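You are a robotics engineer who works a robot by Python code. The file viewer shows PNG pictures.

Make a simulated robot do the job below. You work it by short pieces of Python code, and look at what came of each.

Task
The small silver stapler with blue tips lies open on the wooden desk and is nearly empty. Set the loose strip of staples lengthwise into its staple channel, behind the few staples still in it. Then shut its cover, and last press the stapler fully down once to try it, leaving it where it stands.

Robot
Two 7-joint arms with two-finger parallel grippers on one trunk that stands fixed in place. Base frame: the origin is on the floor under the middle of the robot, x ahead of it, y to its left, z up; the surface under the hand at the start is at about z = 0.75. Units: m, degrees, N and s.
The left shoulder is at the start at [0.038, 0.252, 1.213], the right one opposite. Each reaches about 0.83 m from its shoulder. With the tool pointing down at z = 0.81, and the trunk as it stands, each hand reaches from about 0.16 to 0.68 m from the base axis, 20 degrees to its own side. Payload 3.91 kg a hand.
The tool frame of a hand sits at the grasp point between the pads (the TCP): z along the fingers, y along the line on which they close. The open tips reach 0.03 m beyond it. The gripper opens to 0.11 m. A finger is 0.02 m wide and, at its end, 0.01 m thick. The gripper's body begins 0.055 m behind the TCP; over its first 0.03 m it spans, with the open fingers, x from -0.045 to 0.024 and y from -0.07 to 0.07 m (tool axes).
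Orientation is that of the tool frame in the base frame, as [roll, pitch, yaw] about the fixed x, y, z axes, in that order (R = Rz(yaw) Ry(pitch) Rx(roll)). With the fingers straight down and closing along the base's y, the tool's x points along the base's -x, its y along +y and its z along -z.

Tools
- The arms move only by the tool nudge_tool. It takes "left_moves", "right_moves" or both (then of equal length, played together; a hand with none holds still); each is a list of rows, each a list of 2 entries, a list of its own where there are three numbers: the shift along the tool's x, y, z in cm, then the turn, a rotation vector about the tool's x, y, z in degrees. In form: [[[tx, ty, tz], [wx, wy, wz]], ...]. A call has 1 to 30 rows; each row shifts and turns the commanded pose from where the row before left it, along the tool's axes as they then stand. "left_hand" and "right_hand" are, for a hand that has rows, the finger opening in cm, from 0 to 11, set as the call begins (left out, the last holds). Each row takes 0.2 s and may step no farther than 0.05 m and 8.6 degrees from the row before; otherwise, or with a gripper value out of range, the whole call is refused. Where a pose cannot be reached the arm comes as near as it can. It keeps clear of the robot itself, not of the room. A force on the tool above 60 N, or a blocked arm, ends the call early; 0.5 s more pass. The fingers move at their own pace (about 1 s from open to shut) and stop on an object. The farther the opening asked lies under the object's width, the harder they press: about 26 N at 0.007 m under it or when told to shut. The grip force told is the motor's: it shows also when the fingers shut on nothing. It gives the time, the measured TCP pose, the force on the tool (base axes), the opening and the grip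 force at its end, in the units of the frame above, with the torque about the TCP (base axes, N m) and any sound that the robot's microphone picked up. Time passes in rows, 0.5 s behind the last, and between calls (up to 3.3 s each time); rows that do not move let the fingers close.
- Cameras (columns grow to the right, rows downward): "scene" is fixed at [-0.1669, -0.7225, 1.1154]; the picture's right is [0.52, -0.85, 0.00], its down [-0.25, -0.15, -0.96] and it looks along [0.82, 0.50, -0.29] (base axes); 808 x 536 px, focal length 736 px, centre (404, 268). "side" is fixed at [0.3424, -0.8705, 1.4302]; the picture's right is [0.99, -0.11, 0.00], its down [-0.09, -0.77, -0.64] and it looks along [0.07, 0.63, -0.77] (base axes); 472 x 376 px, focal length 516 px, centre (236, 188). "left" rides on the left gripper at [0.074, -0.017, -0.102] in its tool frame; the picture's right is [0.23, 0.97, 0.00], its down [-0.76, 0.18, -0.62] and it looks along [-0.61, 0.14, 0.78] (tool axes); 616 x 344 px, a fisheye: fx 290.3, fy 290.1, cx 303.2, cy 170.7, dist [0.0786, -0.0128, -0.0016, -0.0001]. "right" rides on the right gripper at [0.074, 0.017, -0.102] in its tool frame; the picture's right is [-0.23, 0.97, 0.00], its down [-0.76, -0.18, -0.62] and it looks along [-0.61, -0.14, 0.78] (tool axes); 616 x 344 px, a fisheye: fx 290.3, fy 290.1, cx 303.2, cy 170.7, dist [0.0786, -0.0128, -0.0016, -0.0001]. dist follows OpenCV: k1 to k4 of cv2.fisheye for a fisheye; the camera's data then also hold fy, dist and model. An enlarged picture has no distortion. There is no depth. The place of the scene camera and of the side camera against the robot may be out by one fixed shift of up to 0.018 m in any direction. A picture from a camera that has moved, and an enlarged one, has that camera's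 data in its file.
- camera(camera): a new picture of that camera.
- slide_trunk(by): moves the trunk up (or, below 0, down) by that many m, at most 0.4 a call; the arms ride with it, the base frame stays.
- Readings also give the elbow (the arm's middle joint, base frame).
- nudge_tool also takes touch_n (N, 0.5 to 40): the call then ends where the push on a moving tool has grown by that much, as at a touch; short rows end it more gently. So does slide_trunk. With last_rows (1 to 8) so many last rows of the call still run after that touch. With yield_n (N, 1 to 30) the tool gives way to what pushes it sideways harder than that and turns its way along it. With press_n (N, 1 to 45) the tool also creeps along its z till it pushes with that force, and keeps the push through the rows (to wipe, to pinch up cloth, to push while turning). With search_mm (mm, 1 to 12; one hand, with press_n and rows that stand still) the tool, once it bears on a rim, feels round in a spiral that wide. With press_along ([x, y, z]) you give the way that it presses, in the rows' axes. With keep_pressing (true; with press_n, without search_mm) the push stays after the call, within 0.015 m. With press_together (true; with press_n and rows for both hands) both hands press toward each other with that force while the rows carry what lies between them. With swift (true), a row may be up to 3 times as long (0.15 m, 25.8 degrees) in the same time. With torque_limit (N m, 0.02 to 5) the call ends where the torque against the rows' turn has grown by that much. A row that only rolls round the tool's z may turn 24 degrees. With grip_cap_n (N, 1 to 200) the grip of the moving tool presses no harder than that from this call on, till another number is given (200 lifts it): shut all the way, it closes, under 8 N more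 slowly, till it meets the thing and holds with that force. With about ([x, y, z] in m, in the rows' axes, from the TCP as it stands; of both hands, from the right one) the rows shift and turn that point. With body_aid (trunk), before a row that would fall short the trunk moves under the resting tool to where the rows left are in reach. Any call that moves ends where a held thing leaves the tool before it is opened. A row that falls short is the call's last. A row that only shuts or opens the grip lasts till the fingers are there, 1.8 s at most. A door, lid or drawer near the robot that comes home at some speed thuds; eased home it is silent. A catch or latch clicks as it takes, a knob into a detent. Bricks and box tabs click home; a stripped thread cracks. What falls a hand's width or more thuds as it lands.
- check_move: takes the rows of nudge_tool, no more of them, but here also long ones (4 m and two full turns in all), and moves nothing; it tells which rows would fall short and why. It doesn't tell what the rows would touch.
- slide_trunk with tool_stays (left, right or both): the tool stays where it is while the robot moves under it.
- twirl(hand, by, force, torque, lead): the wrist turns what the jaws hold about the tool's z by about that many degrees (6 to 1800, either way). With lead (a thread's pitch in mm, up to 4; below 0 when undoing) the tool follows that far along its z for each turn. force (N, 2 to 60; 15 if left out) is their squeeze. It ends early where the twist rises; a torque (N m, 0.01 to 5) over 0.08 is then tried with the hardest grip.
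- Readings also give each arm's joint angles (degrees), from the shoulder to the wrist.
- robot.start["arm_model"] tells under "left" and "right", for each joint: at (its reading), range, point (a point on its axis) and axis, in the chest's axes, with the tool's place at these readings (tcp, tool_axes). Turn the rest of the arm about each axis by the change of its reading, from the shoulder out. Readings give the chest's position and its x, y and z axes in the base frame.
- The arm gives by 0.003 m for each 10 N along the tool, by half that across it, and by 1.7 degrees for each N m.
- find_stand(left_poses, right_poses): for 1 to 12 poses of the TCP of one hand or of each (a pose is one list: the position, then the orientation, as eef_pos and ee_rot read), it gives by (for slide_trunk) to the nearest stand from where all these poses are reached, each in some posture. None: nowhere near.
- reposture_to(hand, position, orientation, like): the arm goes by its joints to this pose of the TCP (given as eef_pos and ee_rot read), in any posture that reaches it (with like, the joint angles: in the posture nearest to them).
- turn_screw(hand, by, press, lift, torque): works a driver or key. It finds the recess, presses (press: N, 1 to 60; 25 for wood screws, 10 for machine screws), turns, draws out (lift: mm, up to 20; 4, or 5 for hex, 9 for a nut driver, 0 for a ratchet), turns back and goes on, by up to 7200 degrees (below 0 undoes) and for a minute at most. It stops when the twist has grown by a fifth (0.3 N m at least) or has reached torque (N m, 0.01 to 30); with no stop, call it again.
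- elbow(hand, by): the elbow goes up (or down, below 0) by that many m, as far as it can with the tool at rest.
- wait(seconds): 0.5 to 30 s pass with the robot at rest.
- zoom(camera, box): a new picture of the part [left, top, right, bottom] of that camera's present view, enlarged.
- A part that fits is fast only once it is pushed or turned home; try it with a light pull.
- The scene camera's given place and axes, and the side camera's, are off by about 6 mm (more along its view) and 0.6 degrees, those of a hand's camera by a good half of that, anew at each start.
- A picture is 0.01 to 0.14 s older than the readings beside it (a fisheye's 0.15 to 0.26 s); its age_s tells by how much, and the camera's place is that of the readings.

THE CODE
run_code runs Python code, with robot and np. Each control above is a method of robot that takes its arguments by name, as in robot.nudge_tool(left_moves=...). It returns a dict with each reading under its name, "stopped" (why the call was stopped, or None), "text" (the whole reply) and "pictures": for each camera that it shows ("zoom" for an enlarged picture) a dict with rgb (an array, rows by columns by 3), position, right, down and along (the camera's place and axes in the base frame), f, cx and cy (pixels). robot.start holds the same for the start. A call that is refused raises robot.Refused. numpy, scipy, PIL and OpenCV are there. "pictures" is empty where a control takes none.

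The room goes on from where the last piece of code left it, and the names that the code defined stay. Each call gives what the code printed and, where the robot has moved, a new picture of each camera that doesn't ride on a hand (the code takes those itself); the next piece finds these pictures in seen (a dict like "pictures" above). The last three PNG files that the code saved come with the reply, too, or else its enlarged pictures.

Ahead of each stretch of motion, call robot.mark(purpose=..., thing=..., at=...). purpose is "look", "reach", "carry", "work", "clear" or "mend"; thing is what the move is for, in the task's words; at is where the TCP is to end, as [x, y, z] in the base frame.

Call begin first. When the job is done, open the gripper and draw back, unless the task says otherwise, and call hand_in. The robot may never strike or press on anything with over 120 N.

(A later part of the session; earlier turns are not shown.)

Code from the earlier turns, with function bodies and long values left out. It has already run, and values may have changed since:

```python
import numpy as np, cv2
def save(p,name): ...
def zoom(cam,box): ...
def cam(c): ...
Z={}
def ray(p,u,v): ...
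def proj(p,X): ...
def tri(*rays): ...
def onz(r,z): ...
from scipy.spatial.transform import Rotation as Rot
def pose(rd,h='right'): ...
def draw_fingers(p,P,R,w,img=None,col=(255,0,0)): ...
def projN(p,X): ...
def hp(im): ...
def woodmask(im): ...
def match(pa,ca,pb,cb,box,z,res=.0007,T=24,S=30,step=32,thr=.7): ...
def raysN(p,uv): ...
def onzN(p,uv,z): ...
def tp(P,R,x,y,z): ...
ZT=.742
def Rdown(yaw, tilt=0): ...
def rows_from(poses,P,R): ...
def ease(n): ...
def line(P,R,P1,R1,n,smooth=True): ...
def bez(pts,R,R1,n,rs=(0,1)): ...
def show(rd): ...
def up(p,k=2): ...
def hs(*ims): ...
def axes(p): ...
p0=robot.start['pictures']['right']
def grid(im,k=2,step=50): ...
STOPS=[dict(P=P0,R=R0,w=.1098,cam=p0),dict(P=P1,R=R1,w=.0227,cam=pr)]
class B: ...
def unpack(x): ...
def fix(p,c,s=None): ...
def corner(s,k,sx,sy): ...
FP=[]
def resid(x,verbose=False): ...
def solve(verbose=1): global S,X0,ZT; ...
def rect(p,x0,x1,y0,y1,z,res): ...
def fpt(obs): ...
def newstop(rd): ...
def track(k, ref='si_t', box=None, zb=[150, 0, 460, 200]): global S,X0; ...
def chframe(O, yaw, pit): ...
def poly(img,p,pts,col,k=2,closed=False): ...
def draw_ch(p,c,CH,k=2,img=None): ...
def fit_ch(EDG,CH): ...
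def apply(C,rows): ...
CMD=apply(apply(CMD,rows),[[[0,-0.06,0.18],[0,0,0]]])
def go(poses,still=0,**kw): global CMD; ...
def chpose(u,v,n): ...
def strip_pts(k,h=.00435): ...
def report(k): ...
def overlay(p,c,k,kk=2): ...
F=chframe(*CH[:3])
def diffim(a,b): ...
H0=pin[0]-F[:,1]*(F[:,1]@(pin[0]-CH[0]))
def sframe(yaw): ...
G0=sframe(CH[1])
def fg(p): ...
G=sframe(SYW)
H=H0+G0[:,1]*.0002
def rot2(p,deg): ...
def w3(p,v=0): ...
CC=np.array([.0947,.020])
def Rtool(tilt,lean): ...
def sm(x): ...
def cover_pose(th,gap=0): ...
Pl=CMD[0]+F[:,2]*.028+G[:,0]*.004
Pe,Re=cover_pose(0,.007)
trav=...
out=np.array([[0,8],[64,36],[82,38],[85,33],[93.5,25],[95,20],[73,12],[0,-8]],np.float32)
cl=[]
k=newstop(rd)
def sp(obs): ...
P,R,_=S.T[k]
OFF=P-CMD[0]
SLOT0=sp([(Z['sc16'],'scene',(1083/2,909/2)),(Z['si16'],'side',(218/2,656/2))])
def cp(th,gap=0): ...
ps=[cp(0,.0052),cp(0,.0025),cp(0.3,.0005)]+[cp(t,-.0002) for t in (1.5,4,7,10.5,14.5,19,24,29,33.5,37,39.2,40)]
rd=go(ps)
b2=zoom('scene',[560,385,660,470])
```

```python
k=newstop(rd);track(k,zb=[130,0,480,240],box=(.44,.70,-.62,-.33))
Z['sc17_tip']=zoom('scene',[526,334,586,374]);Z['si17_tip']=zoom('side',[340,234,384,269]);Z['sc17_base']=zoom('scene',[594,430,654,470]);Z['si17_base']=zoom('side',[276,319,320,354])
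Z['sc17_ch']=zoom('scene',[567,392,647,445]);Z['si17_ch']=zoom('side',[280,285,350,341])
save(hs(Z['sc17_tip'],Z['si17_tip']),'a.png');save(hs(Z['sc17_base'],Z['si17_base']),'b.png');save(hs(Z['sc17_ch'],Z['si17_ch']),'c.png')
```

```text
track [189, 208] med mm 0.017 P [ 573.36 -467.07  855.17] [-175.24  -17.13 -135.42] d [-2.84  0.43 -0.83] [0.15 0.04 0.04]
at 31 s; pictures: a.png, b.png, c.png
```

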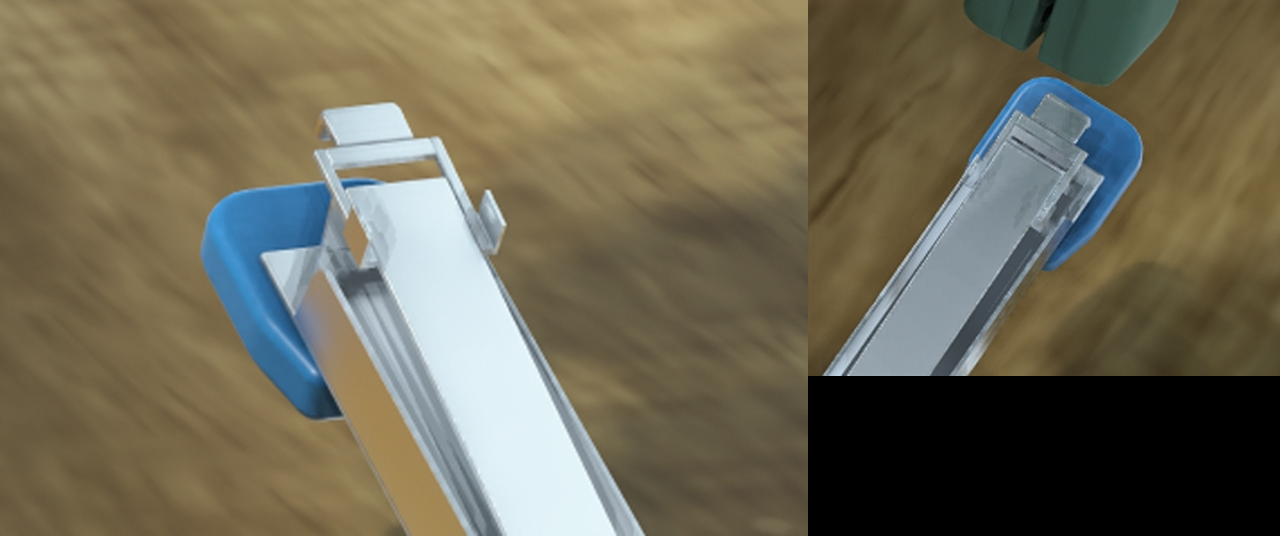

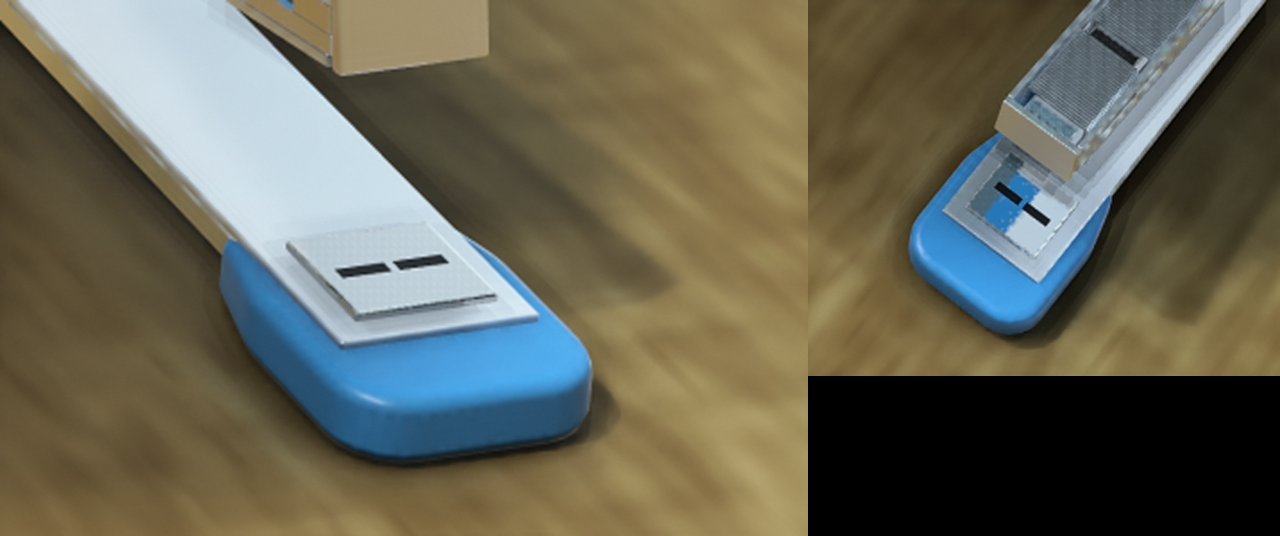

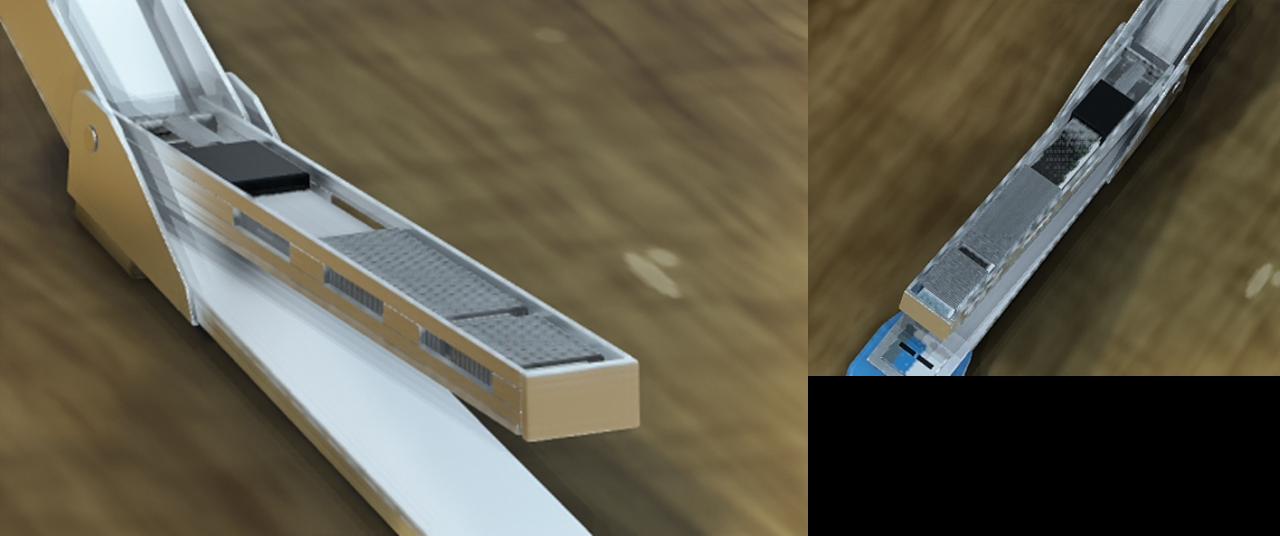

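```python
o_fc1=[(Z['sc17_tip'],'scene',(315,150)),(Z['si17_tip'],'side',(1017-808,110))]
o_fc2=[(Z['sc17_tip'],'scene',(440,137)),(Z['si17_tip'],'side',(1087-808,154))]
o_slot=[(Z['sc17_base'],'scene',(392,266)),(Z['si17_base'],'side',(1022-808,204))]
o_bp1=[(Z['sc17_base'],'scene',(342,347)),(Z['si17_base'],'side',(943-808,211))]
o_bp2=[(Z['sc17_base'],'scene',(538,318)),(Z['si17_base'],'side',(1038-808,281))]
o_n1=[(Z['sc17_ch'],'scene',(526,374)),(Z['si17_ch'],'side',(904-808,290))]
o_n2=[(Z['sc17_ch'],'scene',(638,361)),(Z['si17_ch'],'side',(951-808,323))]
for n,o in dict(fc1=o_fc1,fc2=o_fc2,slot=o_slot,bp1=o_bp1,bp2=o_bp2,n1=o_n1,n2=o_n2).items(): print(n,sp(o))
print('pin',1000*G.T@(onz(ray(fix(Z['sc17_ch'],'scene'),92,139),H[2])-H))
# the same features at the start, in the start frame
def sp0(obs): X,e=fpt(obs);return (1000*G0.T@(X-H0)).round(1)
print(sp0([(Z['sc_tip'],'scene',(319,159)),(Z['si_tip'],'side',(1012-808,99))]),sp0([(Z['sc_tip'],'scene',(443,146)),(Z['si_tip'],'side',(1081-808,141))]),sp0(FP[4][:2]),sp0(FP[5][:2]))
```

```text
fc1 (array([71.8,  4.5, 34.5]), [0.07, 0.07])
fc2 (array([71.6, -6.6, 34.6]), [0.03, 0.03])
slot (array([-88.4,   0.1,  -4.9]), [0.05, 0.05])
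bp1 (array([-95.1,   7.5,  -6.2]), [0.0, 0.0])
bp2 (array([-95. ,  -7.2,  -6.1]), [0.07, 0.07])
n1 (array([-88. ,   5.8,  17.4]), [0.03, 0.03])
n2 (array([-87.7,  -5.4,  17.1]), [0.17, 0.17])
pin [-6.4146  8.0031  0.    ]
[78.8  5.  33.4] [78.4 -5.9 33.6] [-81.5   5.5  17.3] [-81.6  -5.4  17.2]
at 31 s; pictures: none, as the robot has not moved
```

```python
Hs=H.copy();Gs=G.copy()
# new stapler frame: slot at (-88.4,0.1), cover frame centre at (71.7,-1.05)
dyaw=np.degrees(np.arctan2(-1.05+.45-.1,71.7+88.4))
SYW=44.45+dyaw;H=Hs+Gs@np.array([-.0065,-.00025,0]);G=sframe(SYW);print(SYW,H)
OFF=S.T[k][0]-CMD[0];print('OFF',OFF)
OFF=np.array([-.0028,0,.0006])
CAPC=rot2(np.array([.0835,.0192]),.8)
def grip_pose(th,t0,deep=.007):
    R=Rdown(SYW,t0-th);return w3(rot2(CAPC,th))-R[:,2]*(.03-deep),R
for t0 in (10,14,18,22,26):
    ps=[(grip_pose(0,t0)[0]-OFF+[0,0,.03],grip_pose(0,t0)[1])]+[(grip_pose(t,t0)[0]-OFF,grip_pose(t,t0)[1]) for t in range(0,101,10)]
    print(t0,robot.check_move(right_moves=rows_from(ps,*CMD))['text'])
for t0,th in ((10,85),(14,88),(18,92),(25,98),(35,105)):
    P,R=grip_pose(th,t0);print(t0,th,'camera corner height',round(1000*((P+R@np.array([.101,.02,-.114]))[2]-ZT)))
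for t0 in (25,35):
    pl=[[*map(float,grip_pose(t,t0)[0]),*map(float,Rot.from_matrix(grip_pose(t,t0)[1]).as_euler('xyz',degrees=True))] for t in range(0,106,15)]
    print(t0,robot.find_stand(right_poses=pl)['text'])
```

```text
44.19948913122832 [ 0.5164 -0.5269  0.7622]
OFF [-0.0021  0.0005 -0.0005]
10 right hand would fall short: row 12 (row 12: the arm is stretched; short by 0.009 m and 5.0 degrees; the last pose is in reach with the trunk moved by -0.1 m; with body_aid the robot looks for a place from which the rows are in reach)
14 right hand would fall short: row 2, 12 (row 2: the arm is stretched; short by 0.004 m and 0.0 degrees; the last pose is in reach with the trunk moved by -0.1 m; with body_aid the robot looks for a place from which the rows are in reach)
18 right hand would fall short: row 2 (row 2: the arm is stretched; short by 0.028 m and 0.0 degrees; another posture of the arm reaches the last pose; with body_aid the robot looks for a place from which the rows are in reach)
22 right hand would fall short: row 1, 2, 3 (row 1: the arm is stretched; short by 0.006 m and 2.0 degrees; another posture of the arm reaches the last pose; with body_aid the robot looks for a place from which the rows are in reach)
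26 right hand would fall short: row 1, 2, 3 (row 1: the arm is stretched; short by 0.01 m and 4.0 degrees; another posture of the arm reaches the last pose; with body_aid the robot looks for a place from which the rows are in reach)
10 85 camera corner height 34
14 88 camera corner height 36
18 92 camera corner height 35
25 98 camera corner height 35
35 105 camera corner height 39
25 by: -0.3
35 by: -0.3
at 31 s; pictures: scene, side
```

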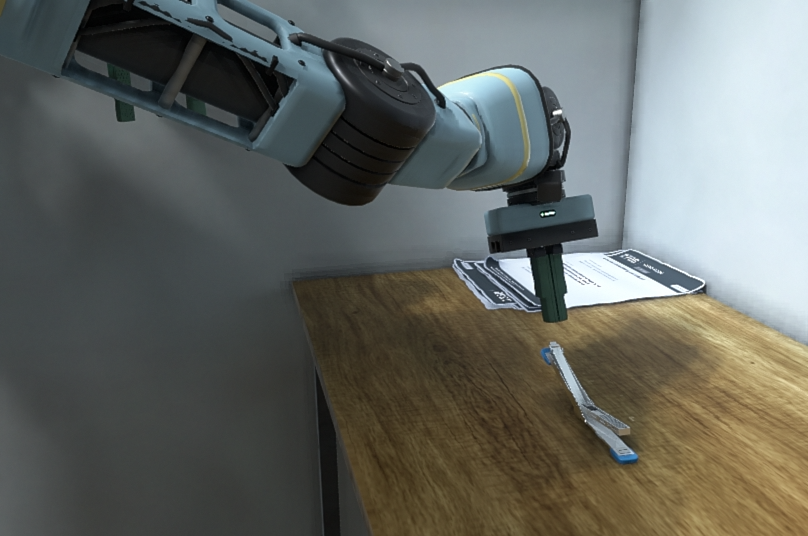

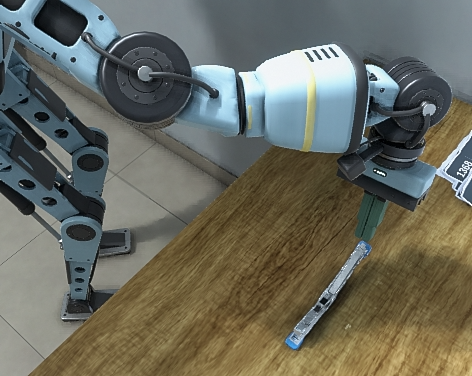

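```python
print('small box at',onz(ray(fix(p0,0),122,213),ZT))
T0=18
Pq,Rq=grip_pose(0,T0)
robot.mark(purpose='mend',thing="stapler's cover",at=[float(v) for v in Pq])
rd=robot.slide_trunk(by=-.12,tool_stays='right');show(rd);print(rd['chest position'],rd['left_eef_pos'],rd['right_elbow'])
for t0 in (18,22,26):
    ps=[(grip_pose(0,t0)[0]-OFF+[0,0,.03],grip_pose(0,t0)[1])]+[(grip_pose(t,t0)[0]-OFF,grip_pose(t,t0)[1]) for t in range(0,101,10)]
    print(t0,robot.check_move(right_moves=rows_from(ps,*CMD))['text'])
k=newstop(rd);track(k,zb=[130,0,480,240],box=(.44,.70,-.62,-.33));print(CMD[0],Rot.from_matrix(CMD[1]).as_euler('xyz',degrees=True))
```

```text
small box at [ 0.5261 -0.8079  0.7504]
{'time': 33.0, 'stopped': None, 'right_eef_pos': [0.5762, -0.468, 0.8573], 'right_ee_rot': [-175.1, -16.7, -135.5], 'right_contact_force': [-0.5, -1.1, -0.3], 'right_moment': [0.02, 0.0, 0.02], 'right_grip_width': 0.0001, 'right_grip_force': 0.1, 'right_joint angles': [91.4, 44.4, -44.9, 70.9, 48.2, -115.4, -35.2]}
[0.0559, 0.0002, 1.0937] [0.4302, -0.0369, 0.9483] [0.3023, -0.4714, 0.9788]
18 every row is in reach
22 every row is in reach
26 every row is in reach
track [187, 208] med mm 0.018 P [ 572.42 -468.02  855.41] [-175.12  -16.76 -135.45] d [-3.78 -0.02 -1.89] [-0.03  0.05  0.04]
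[ 0.5755 -0.4675  0.8556] [-175.3333  -16.875  -135.55  ]
at 33 s; pictures: scene, side, 166_zoom.png
```

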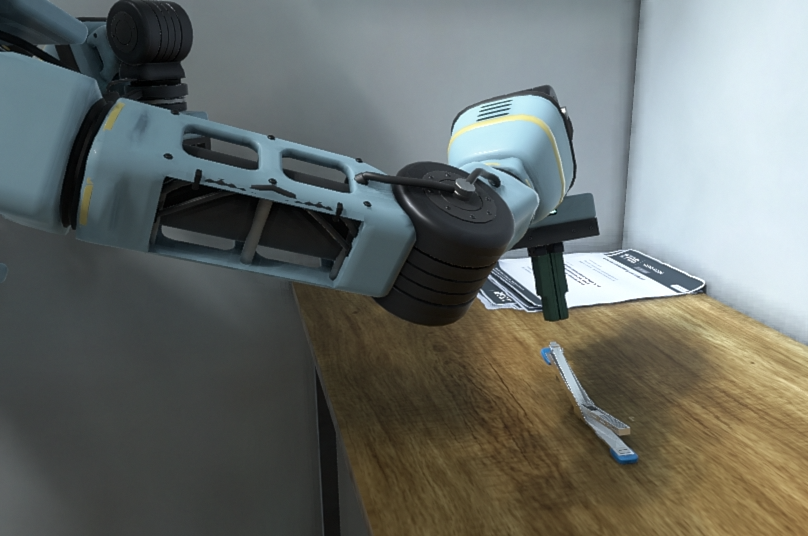

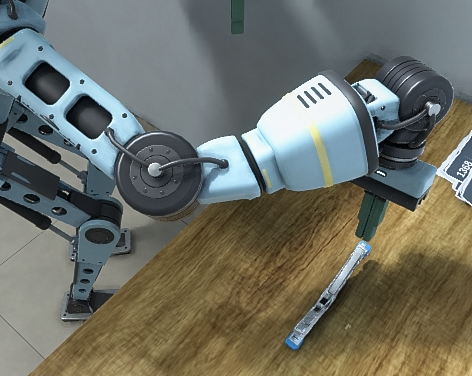

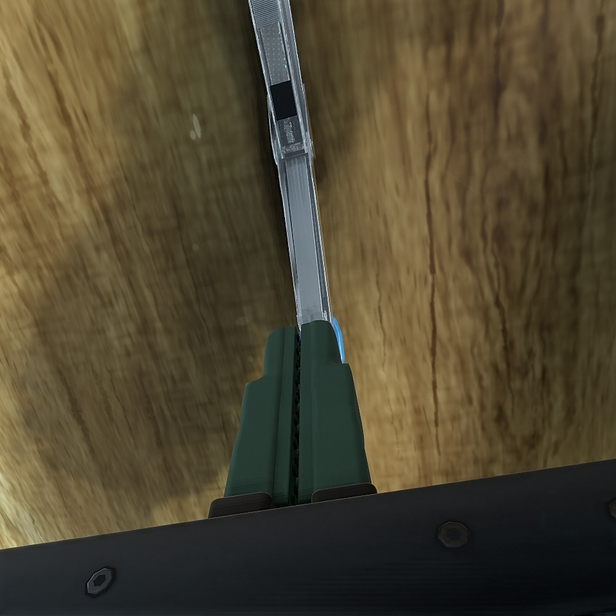

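```python
T0=24;OFF=S.T[k][0]-CMD[0];print(OFF)
Pq,Rq=grip_pose(0,T0)
ps=bez([CMD[0],Pq-OFF-Rq[:,2]*.035,Pq-OFF],CMD[1],Rq,9,(0,.7))
print(robot.check_move(right_moves=rows_from(ps,*CMD))['text'])
robot.mark(purpose='mend',thing="stapler's cover",at=[float(v) for v in Pq])
rd=go(ps,still=2,right_hand=2.9);print(rd['right_elbow'])
k=newstop(rd);track(k,zb=[130,0,480,240],box=(.44,.70,-.62,-.33))
P,R,_=S.T[k];print('error in stapler frame',1000*G.T@(P-Pq),np.degrees(Rot.from_matrix(Rq.T@R).as_rotvec()))
Z['r19']=zoom('right',[230,40,380,190]);save(grid(Z['r19']),'a.png')
save(hs(grid(zoom('scene',[510,320,600,380]),1),grid(zoom('side',[330,215,396,268]),1)),'b.png')
```

```text
[-0.0031 -0.0005 -0.0002]
every row is in reach
{'time': 35.2, 'stopped': None, 'right_eef_pos': [0.5851, -0.462, 0.804], 'right_ee_rot': [179.9, -24.0, -136.0], 'right_contact_force': [0.4, 0.0, 0.3], 'right_moment': [0.03, 0.01, 0.0], 'right_grip_width': 0.0295, 'right_grip_force': 0.0, 'right_joint angles': [96.4, 37.8, -57.8, 53.5, 50.9, -110.9, -36.7]}
right joints allow a turn about the tool's z of: [210.0, -140.0]
[0.3344, -0.4366, 0.9835]
track [122, 125] med mm 0.02 P [ 583.08 -462.31  803.57] [ 179.93  -23.87 -135.98] d [-2.02 -0.31 -0.43] [ 0.07 -0.12  0.04]
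error in stapler frame [ 0.2802 -0.1567 -0.0491] [-0.14   -0.1331  0.1621]
at 35 s; pictures: scene, side, a.png, b.png
```

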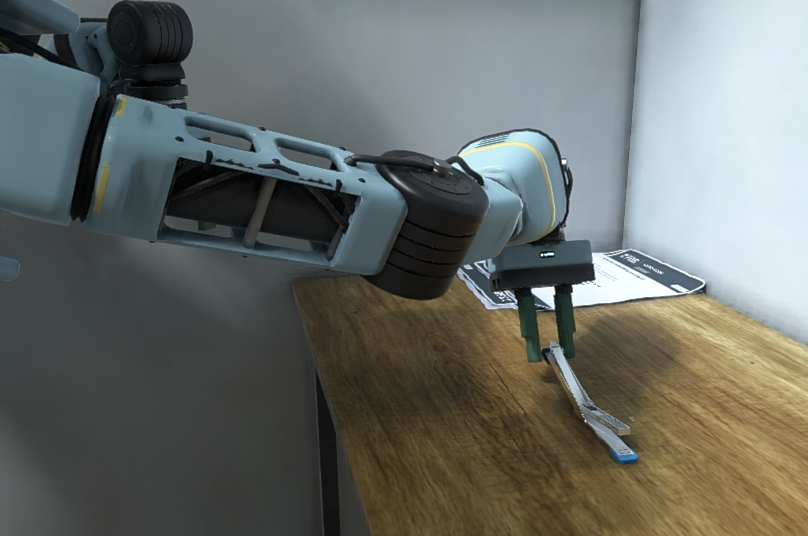

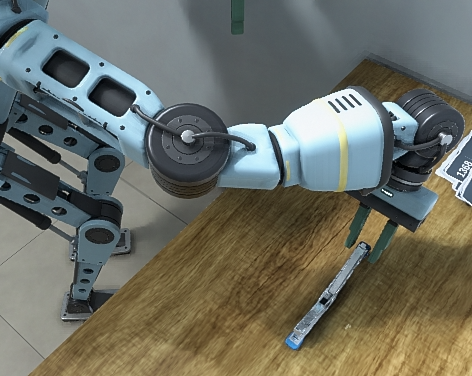

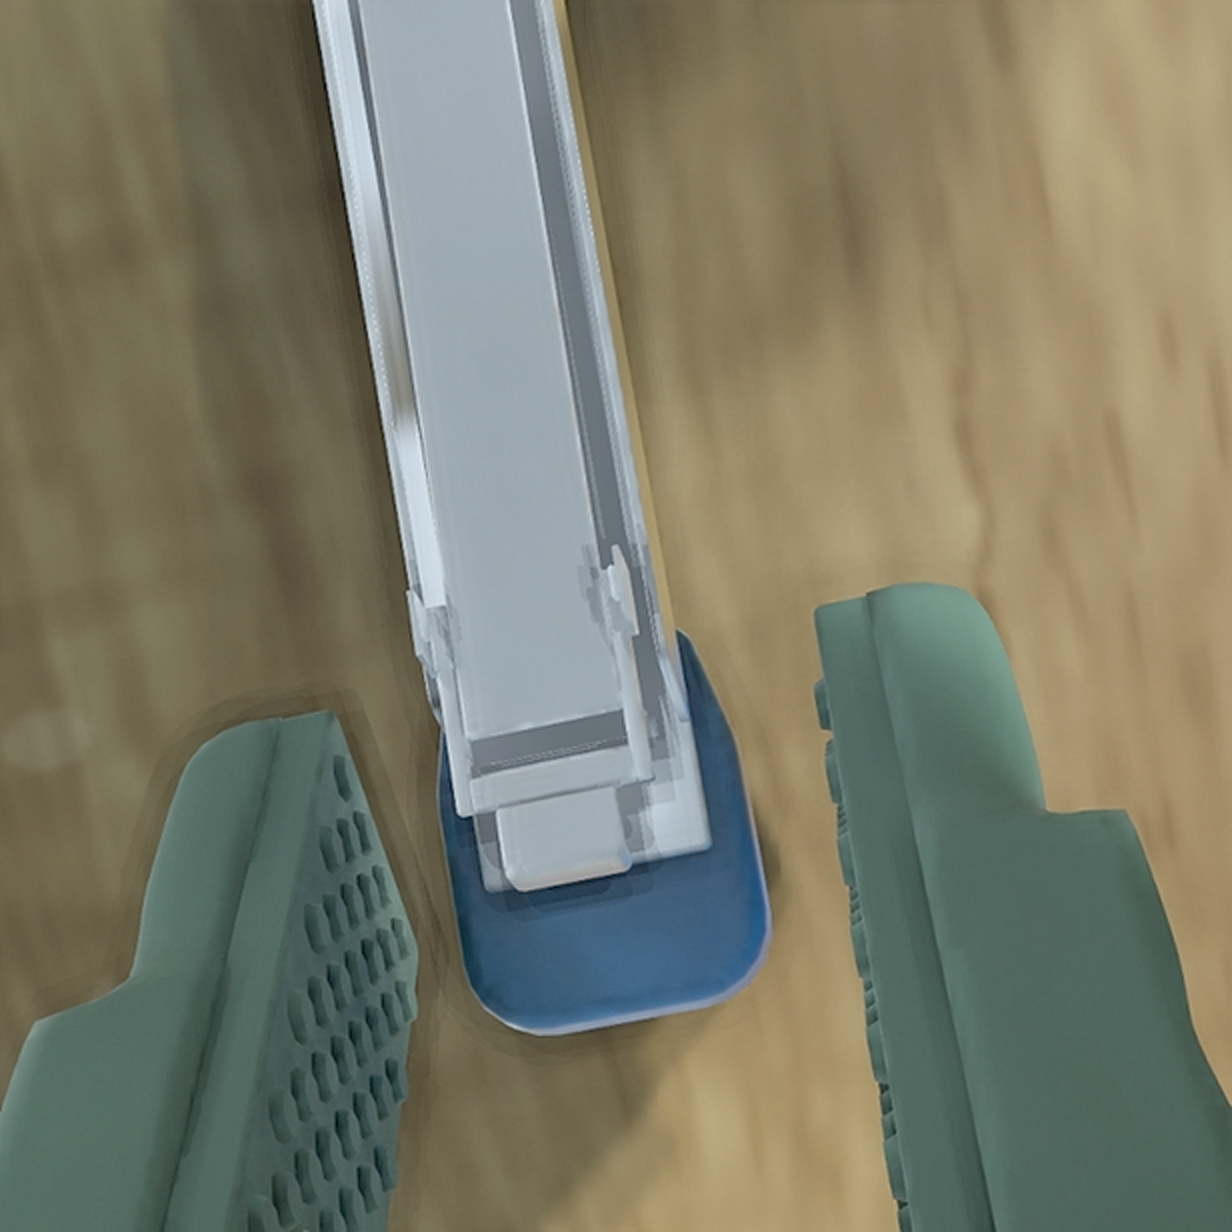

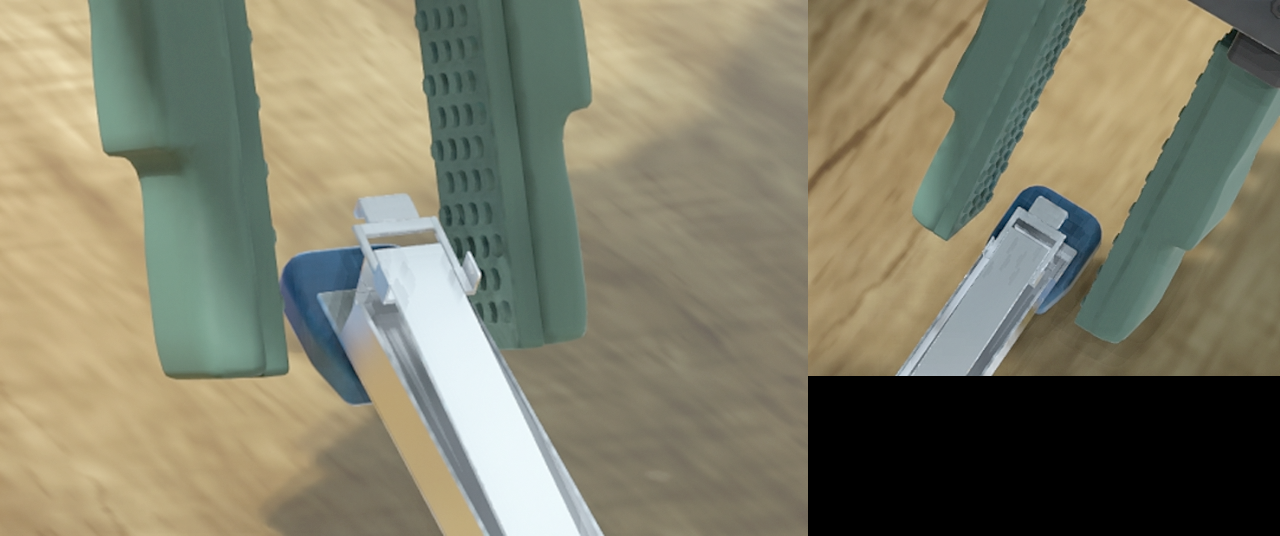

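```python
OFF=S.T[k][0]-CMD[0];print(OFF)
Z['sc19_base']=zoom('scene',[560,385,660,470])
robot.mark(purpose='reach',thing="stapler's cover",at=[float(v) for v in Pq])
rd=robot.nudge_tool(right_moves=[[[0,0,0],[0,0,0]]],right_hand=0,grip_cap_n=24);show(rd)
assert 0.015<rd['right_grip_width']<0.022
def swing(C,deg,Hc,shift=np.zeros(3)):
    Q=Rot.from_rotvec(-G[:,1]*np.radians(deg)).as_matrix()
    return Hc+Q@(C[0]-Hc)+shift,Q@C[1]
C0=CMD;Hc=H-OFF
print(swing(C0,35,Hc)[0]+OFF,grip_pose(35,T0)[0])
robot.mark(purpose='work',thing="stapler's cover",at=[float(v) for v in grip_pose(98,T0)[0]])
rd=go([swing(C0,35*s,Hc) for s in ease(10)]);print(rd['right_elbow'])
k=newstop(rd);track(k,zb=[130,0,480,240],box=(.40,.66,-.66,-.37))
print('OFF',S.T[k][0]-CMD[0])
b2=zoom('scene',[560,385,660,470]);save(diffim(Z['sc19_base'],b2),'b.png');save(grid(zoom('scene',[490,295,670,470])),'a.png');save(grid(zoom('right',[230,40,380,190]),1),'c.png')
```

```text
[-0.0028 -0.0004 -0.0003]
{'time': 35.8, 'stopped': None, 'right_eef_pos': [0.5854, -0.4635, 0.8041], 'right_ee_rot': [179.9, -24.0, -136.0], 'right_contact_force': [0.3, 0.1, 0.9], 'right_moment': [-0.02, 0.01, -0.02], 'right_grip_width': 0.0183, 'right_grip_force': 26.5, 'right_joint angles': [96.5, 37.7, -57.9, 53.2, 50.9, -110.8, -37.0]}
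right joints allow a turn about the tool's z of: [210.0, -140.0]
[ 0.554  -0.4905  0.8494] [ 0.5538 -0.4906  0.8492]
{'time': 38.2, 'stopped': None, 'right_eef_pos': [0.5566, -0.4915, 0.8487], 'right_ee_rot': [179.8, 10.8, -136.0], 'right_contact_force': [0.7, -0.3, -0.1], 'right_moment': [0.01, -0.02, -0.01], 'right_grip_width': 0.0183, 'right_grip_force': 26.3, 'right_joint angles': [80.4, 59.9, -37.1, 79.3, 74.5, -93.0, -35.2]}
right joints allow a turn about the tool's z of: [220.0, -130.0]
[0.2269, -0.5307, 0.9856]
track [125, 124] med mm 0.024 P [ 554.09 -490.42  849.02] [ 179.86   10.91 -135.93] d [-2.51  1.08  0.32] [ 0.04 -0.12  0.06]
OFF [-0.0027 -0.0003 -0.0006]
at 38 s; pictures: scene, side, b.png, a.png, c.png
```

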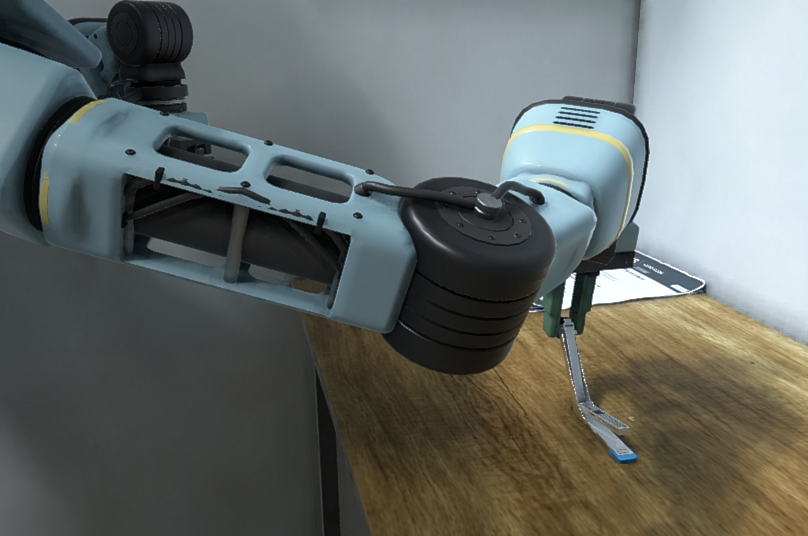

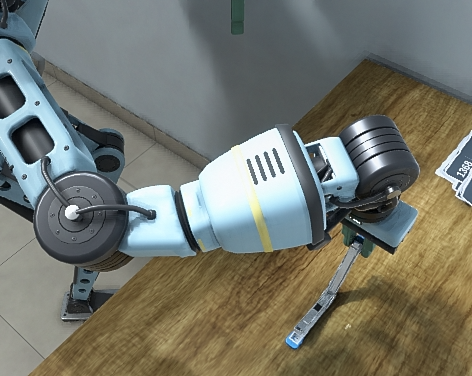

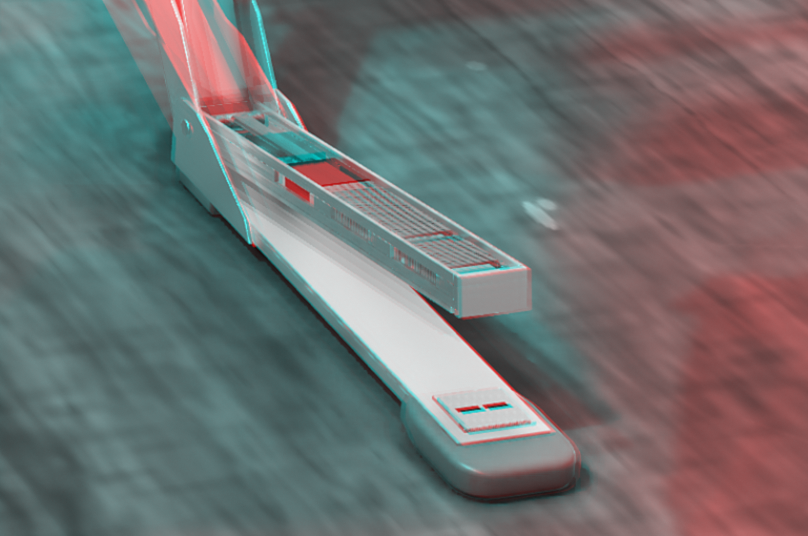

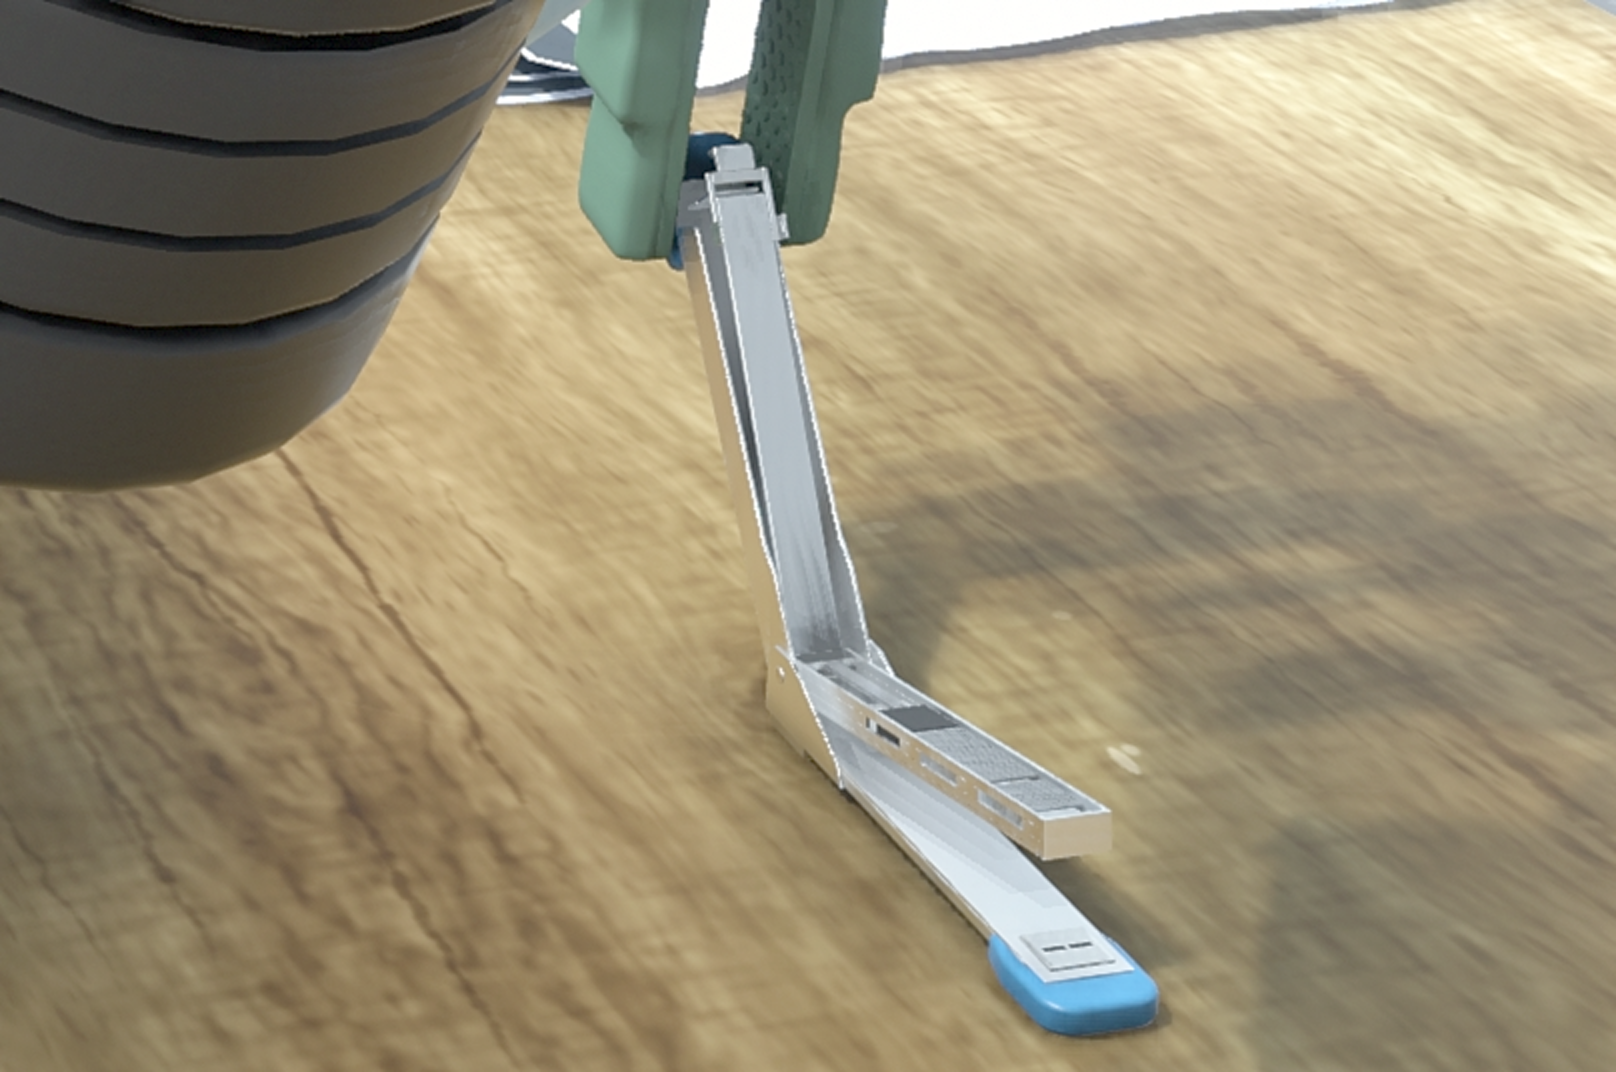

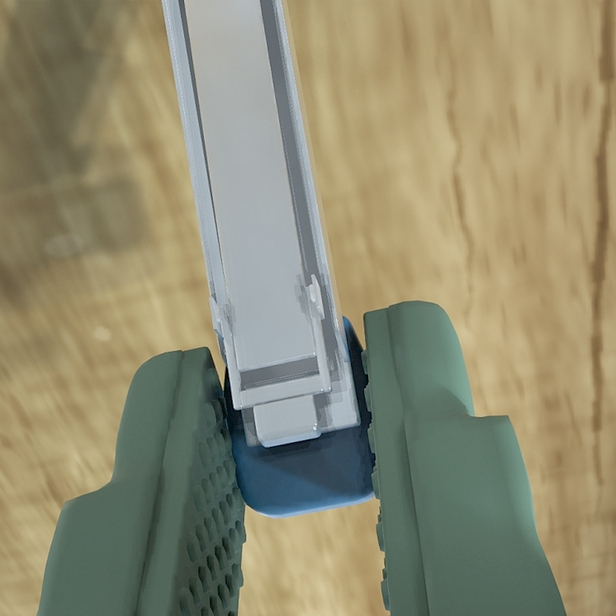

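```python
TH1=97
ps=[swing(C0,35+(TH1-35)*s,Hc,np.array([0,0,.0002*s])) for s in ease(15)]
print(robot.check_move(right_moves=rows_from(ps,*CMD))['text'])
rd=go(ps,still=1);print(rd['right_elbow'])
k=newstop(rd);save(up(STOPS[k]['cam']),'c.png')
save(grid(zoom('scene',[530,295,710,470])),'a.png');save(grid(zoom('side',[250,240,380,352])),'b.png')
```

```text
every row is in reach
{'time': 41.6, 'stopped': None, 'right_eef_pos': [0.4824, -0.5629, 0.8512], 'right_ee_rot': [-179.7, 73.0, -135.6], 'right_contact_force': [0.2, 0.9, -0.8], 'right_moment': [-0.02, -0.02, -0.03], 'right_grip_width': 0.0183, 'right_grip_force': 25.8, 'right_joint angles': [19.9, 64.7, 14.1, 73.6, 139.1, -64.5, -87.6]}
right joints allow a turn about the tool's z of: [270.0, -90.0]
[0.0766, -0.5555, 0.9451]
at 42 s; pictures: scene, side, c.png, a.png, b.png
```

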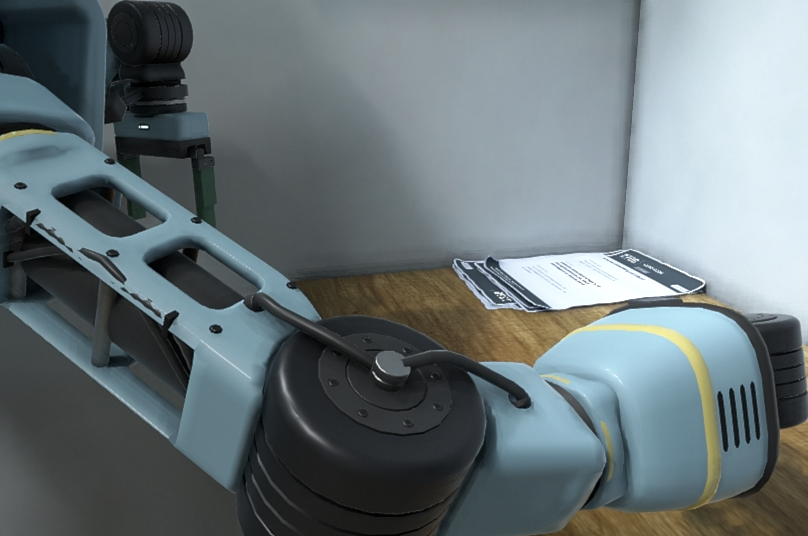

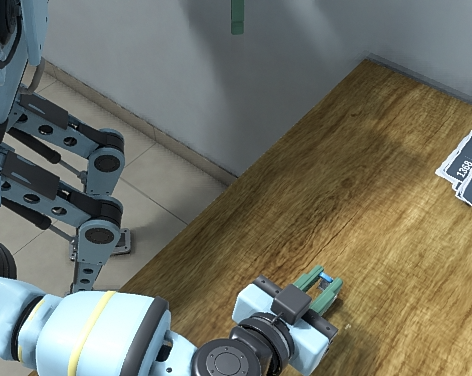

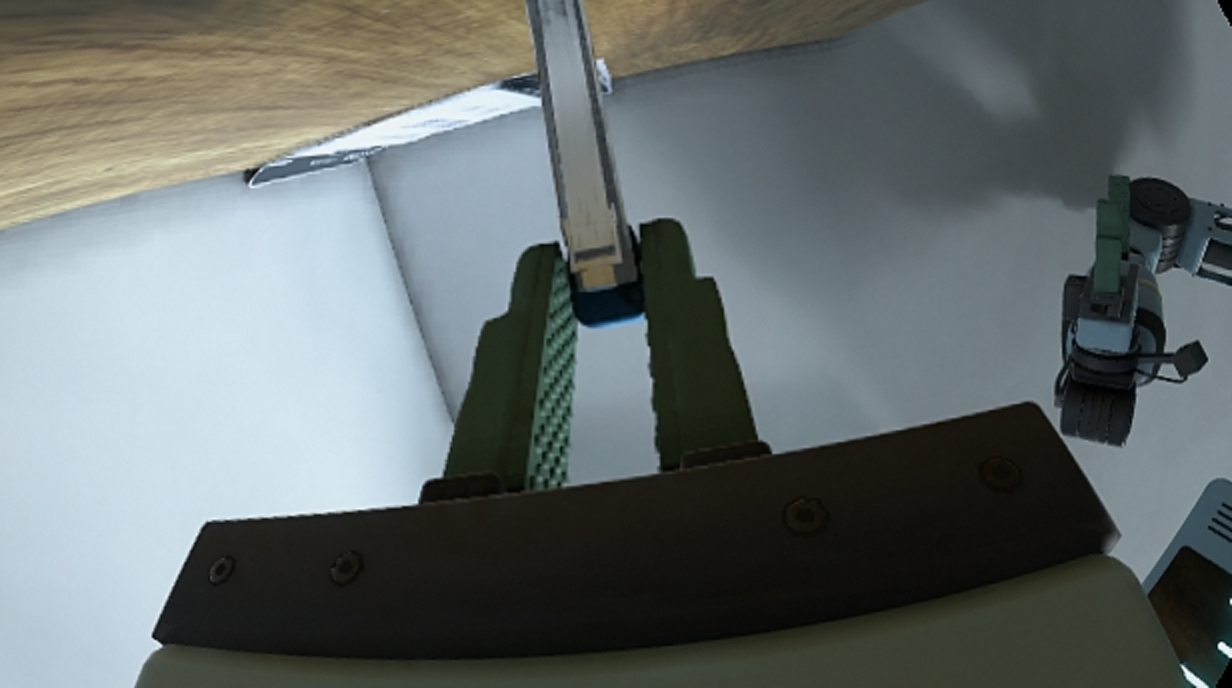

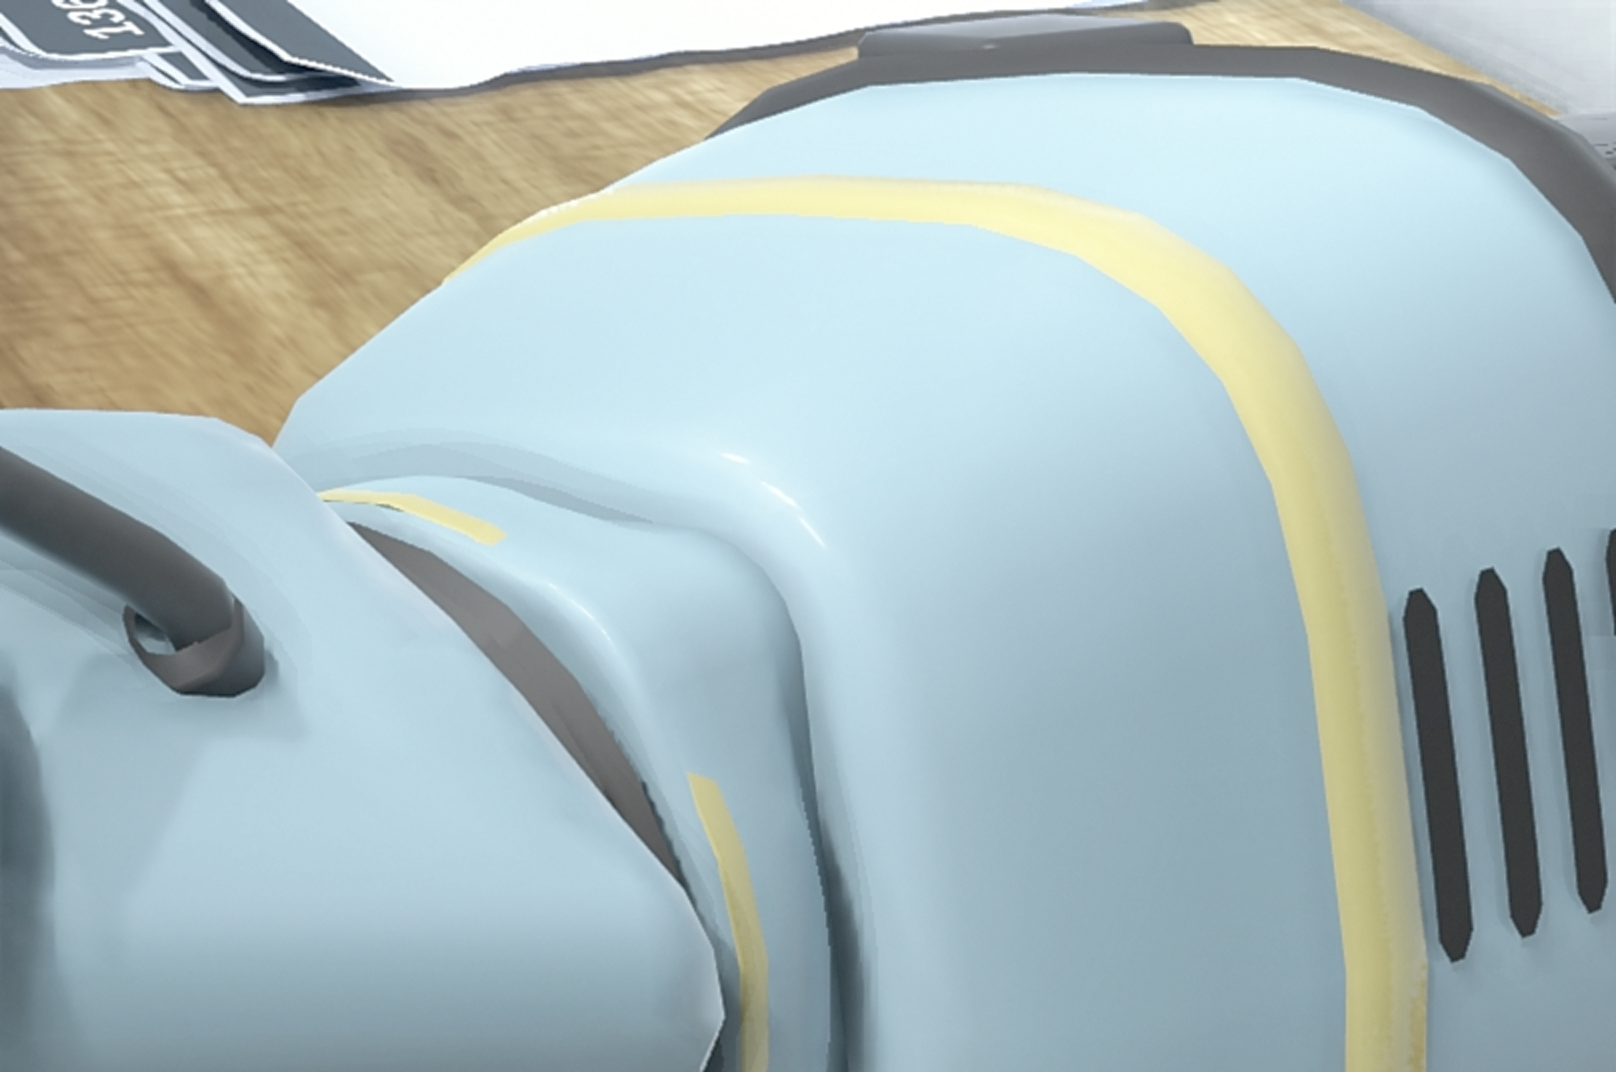

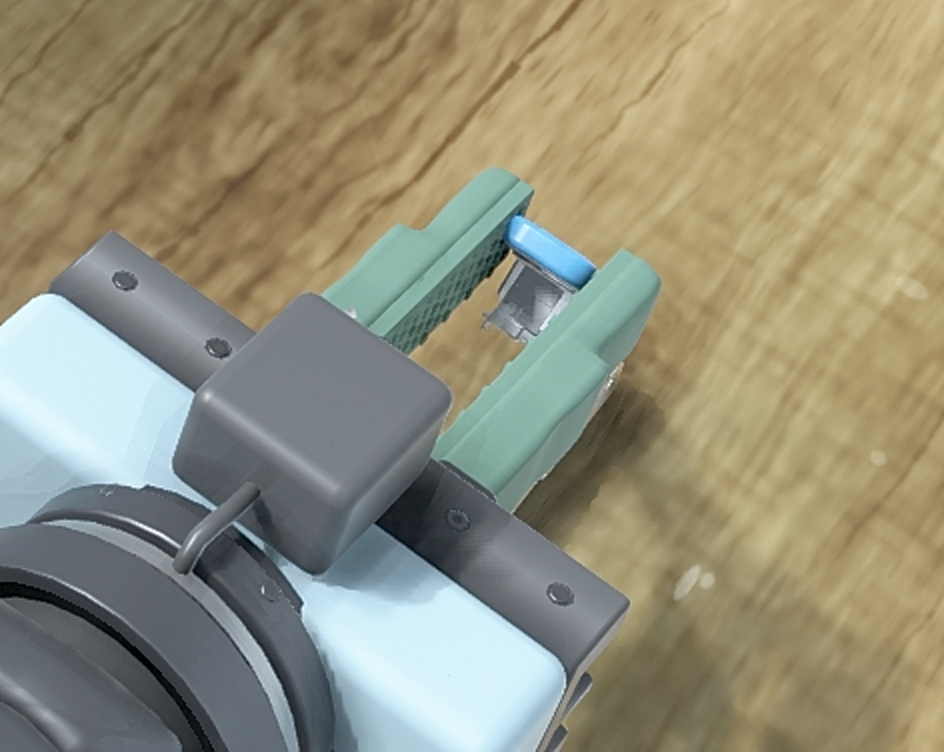

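```python
def push_pose(th,tilt,up_=0,d=.005):
    R=Rdown(SYW,tilt);C=w3(rot2(CC,th))
    return C-R@np.array([.0098-d,0,.03])-R[:,2]*up_,R
Pu,Ru=push_pose(TH1+.8,0,.010)
tip0=CMD[0]+CMD[1][:,2]*.03;tip1=Pu-OFF+Ru[:,2]*.03
ps=[CMD,CMD]+[(P-R[:,2]*.03,R) for P,R in line(tip0,CMD[1],tip1,Ru,14)]
print(robot.check_move(right_moves=rows_from(ps+[(push_pose(t,8*sm((t-100)/45))[0]-OFF,push_pose(t,8*sm((t-100)/45))[1]) for t in range(98,165,6)],*CMD))['text'])
robot.mark(purpose='reach',thing="stapler's cover",at=[float(v) for v in Pu])
rd=go(ps,still=1,right_hand=3.0);print(rd['right_elbow'])
k=newstop(rd);save(up(STOPS[k]['cam']),'c.png')
Z['sc22']=zoom('scene',[530,295,710,470]);save(grid(Z['sc22']),'a.png');Z['si22']=zoom('side',[250,240,380,352]);save(grid(Z['si22']),'b.png')
track(k,zb=[130,0,480,240],box=(.36,.62,-.68,-.42));print('OFF',S.T[k][0]-CMD[0])
```

```text
every row is in reach
{'time': 45.5, 'stopped': None, 'right_eef_pos': [0.4993, -0.547, 0.8942], 'right_ee_rot': [179.9, 0.0, -135.8], 'right_contact_force': [-0.8, -0.5, 0.7], 'right_moment': [0.0, -0.01, 0.03], 'right_grip_width': 0.0304, 'right_grip_force': 0.1, 'right_joint angles': [-9.3, 124.5, 10.3, 83.3, 123.6, -62.2, -43.8]}
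right joints allow a turn about the tool's z of: [240.0, -130.0]
[0.2218, -0.523, 1.2131]
track [158, 183] med mm 0.018 P [ 497.68 -545.07  892.73] [-179.94    0.17 -135.8 ] d [-1.62  1.93 -1.47] [ 0.   -0.24 -0.  ]
OFF [-0.0015  0.0009 -0.0009]
at 46 s; pictures: scene, side, c.png, a.png, b.png
```

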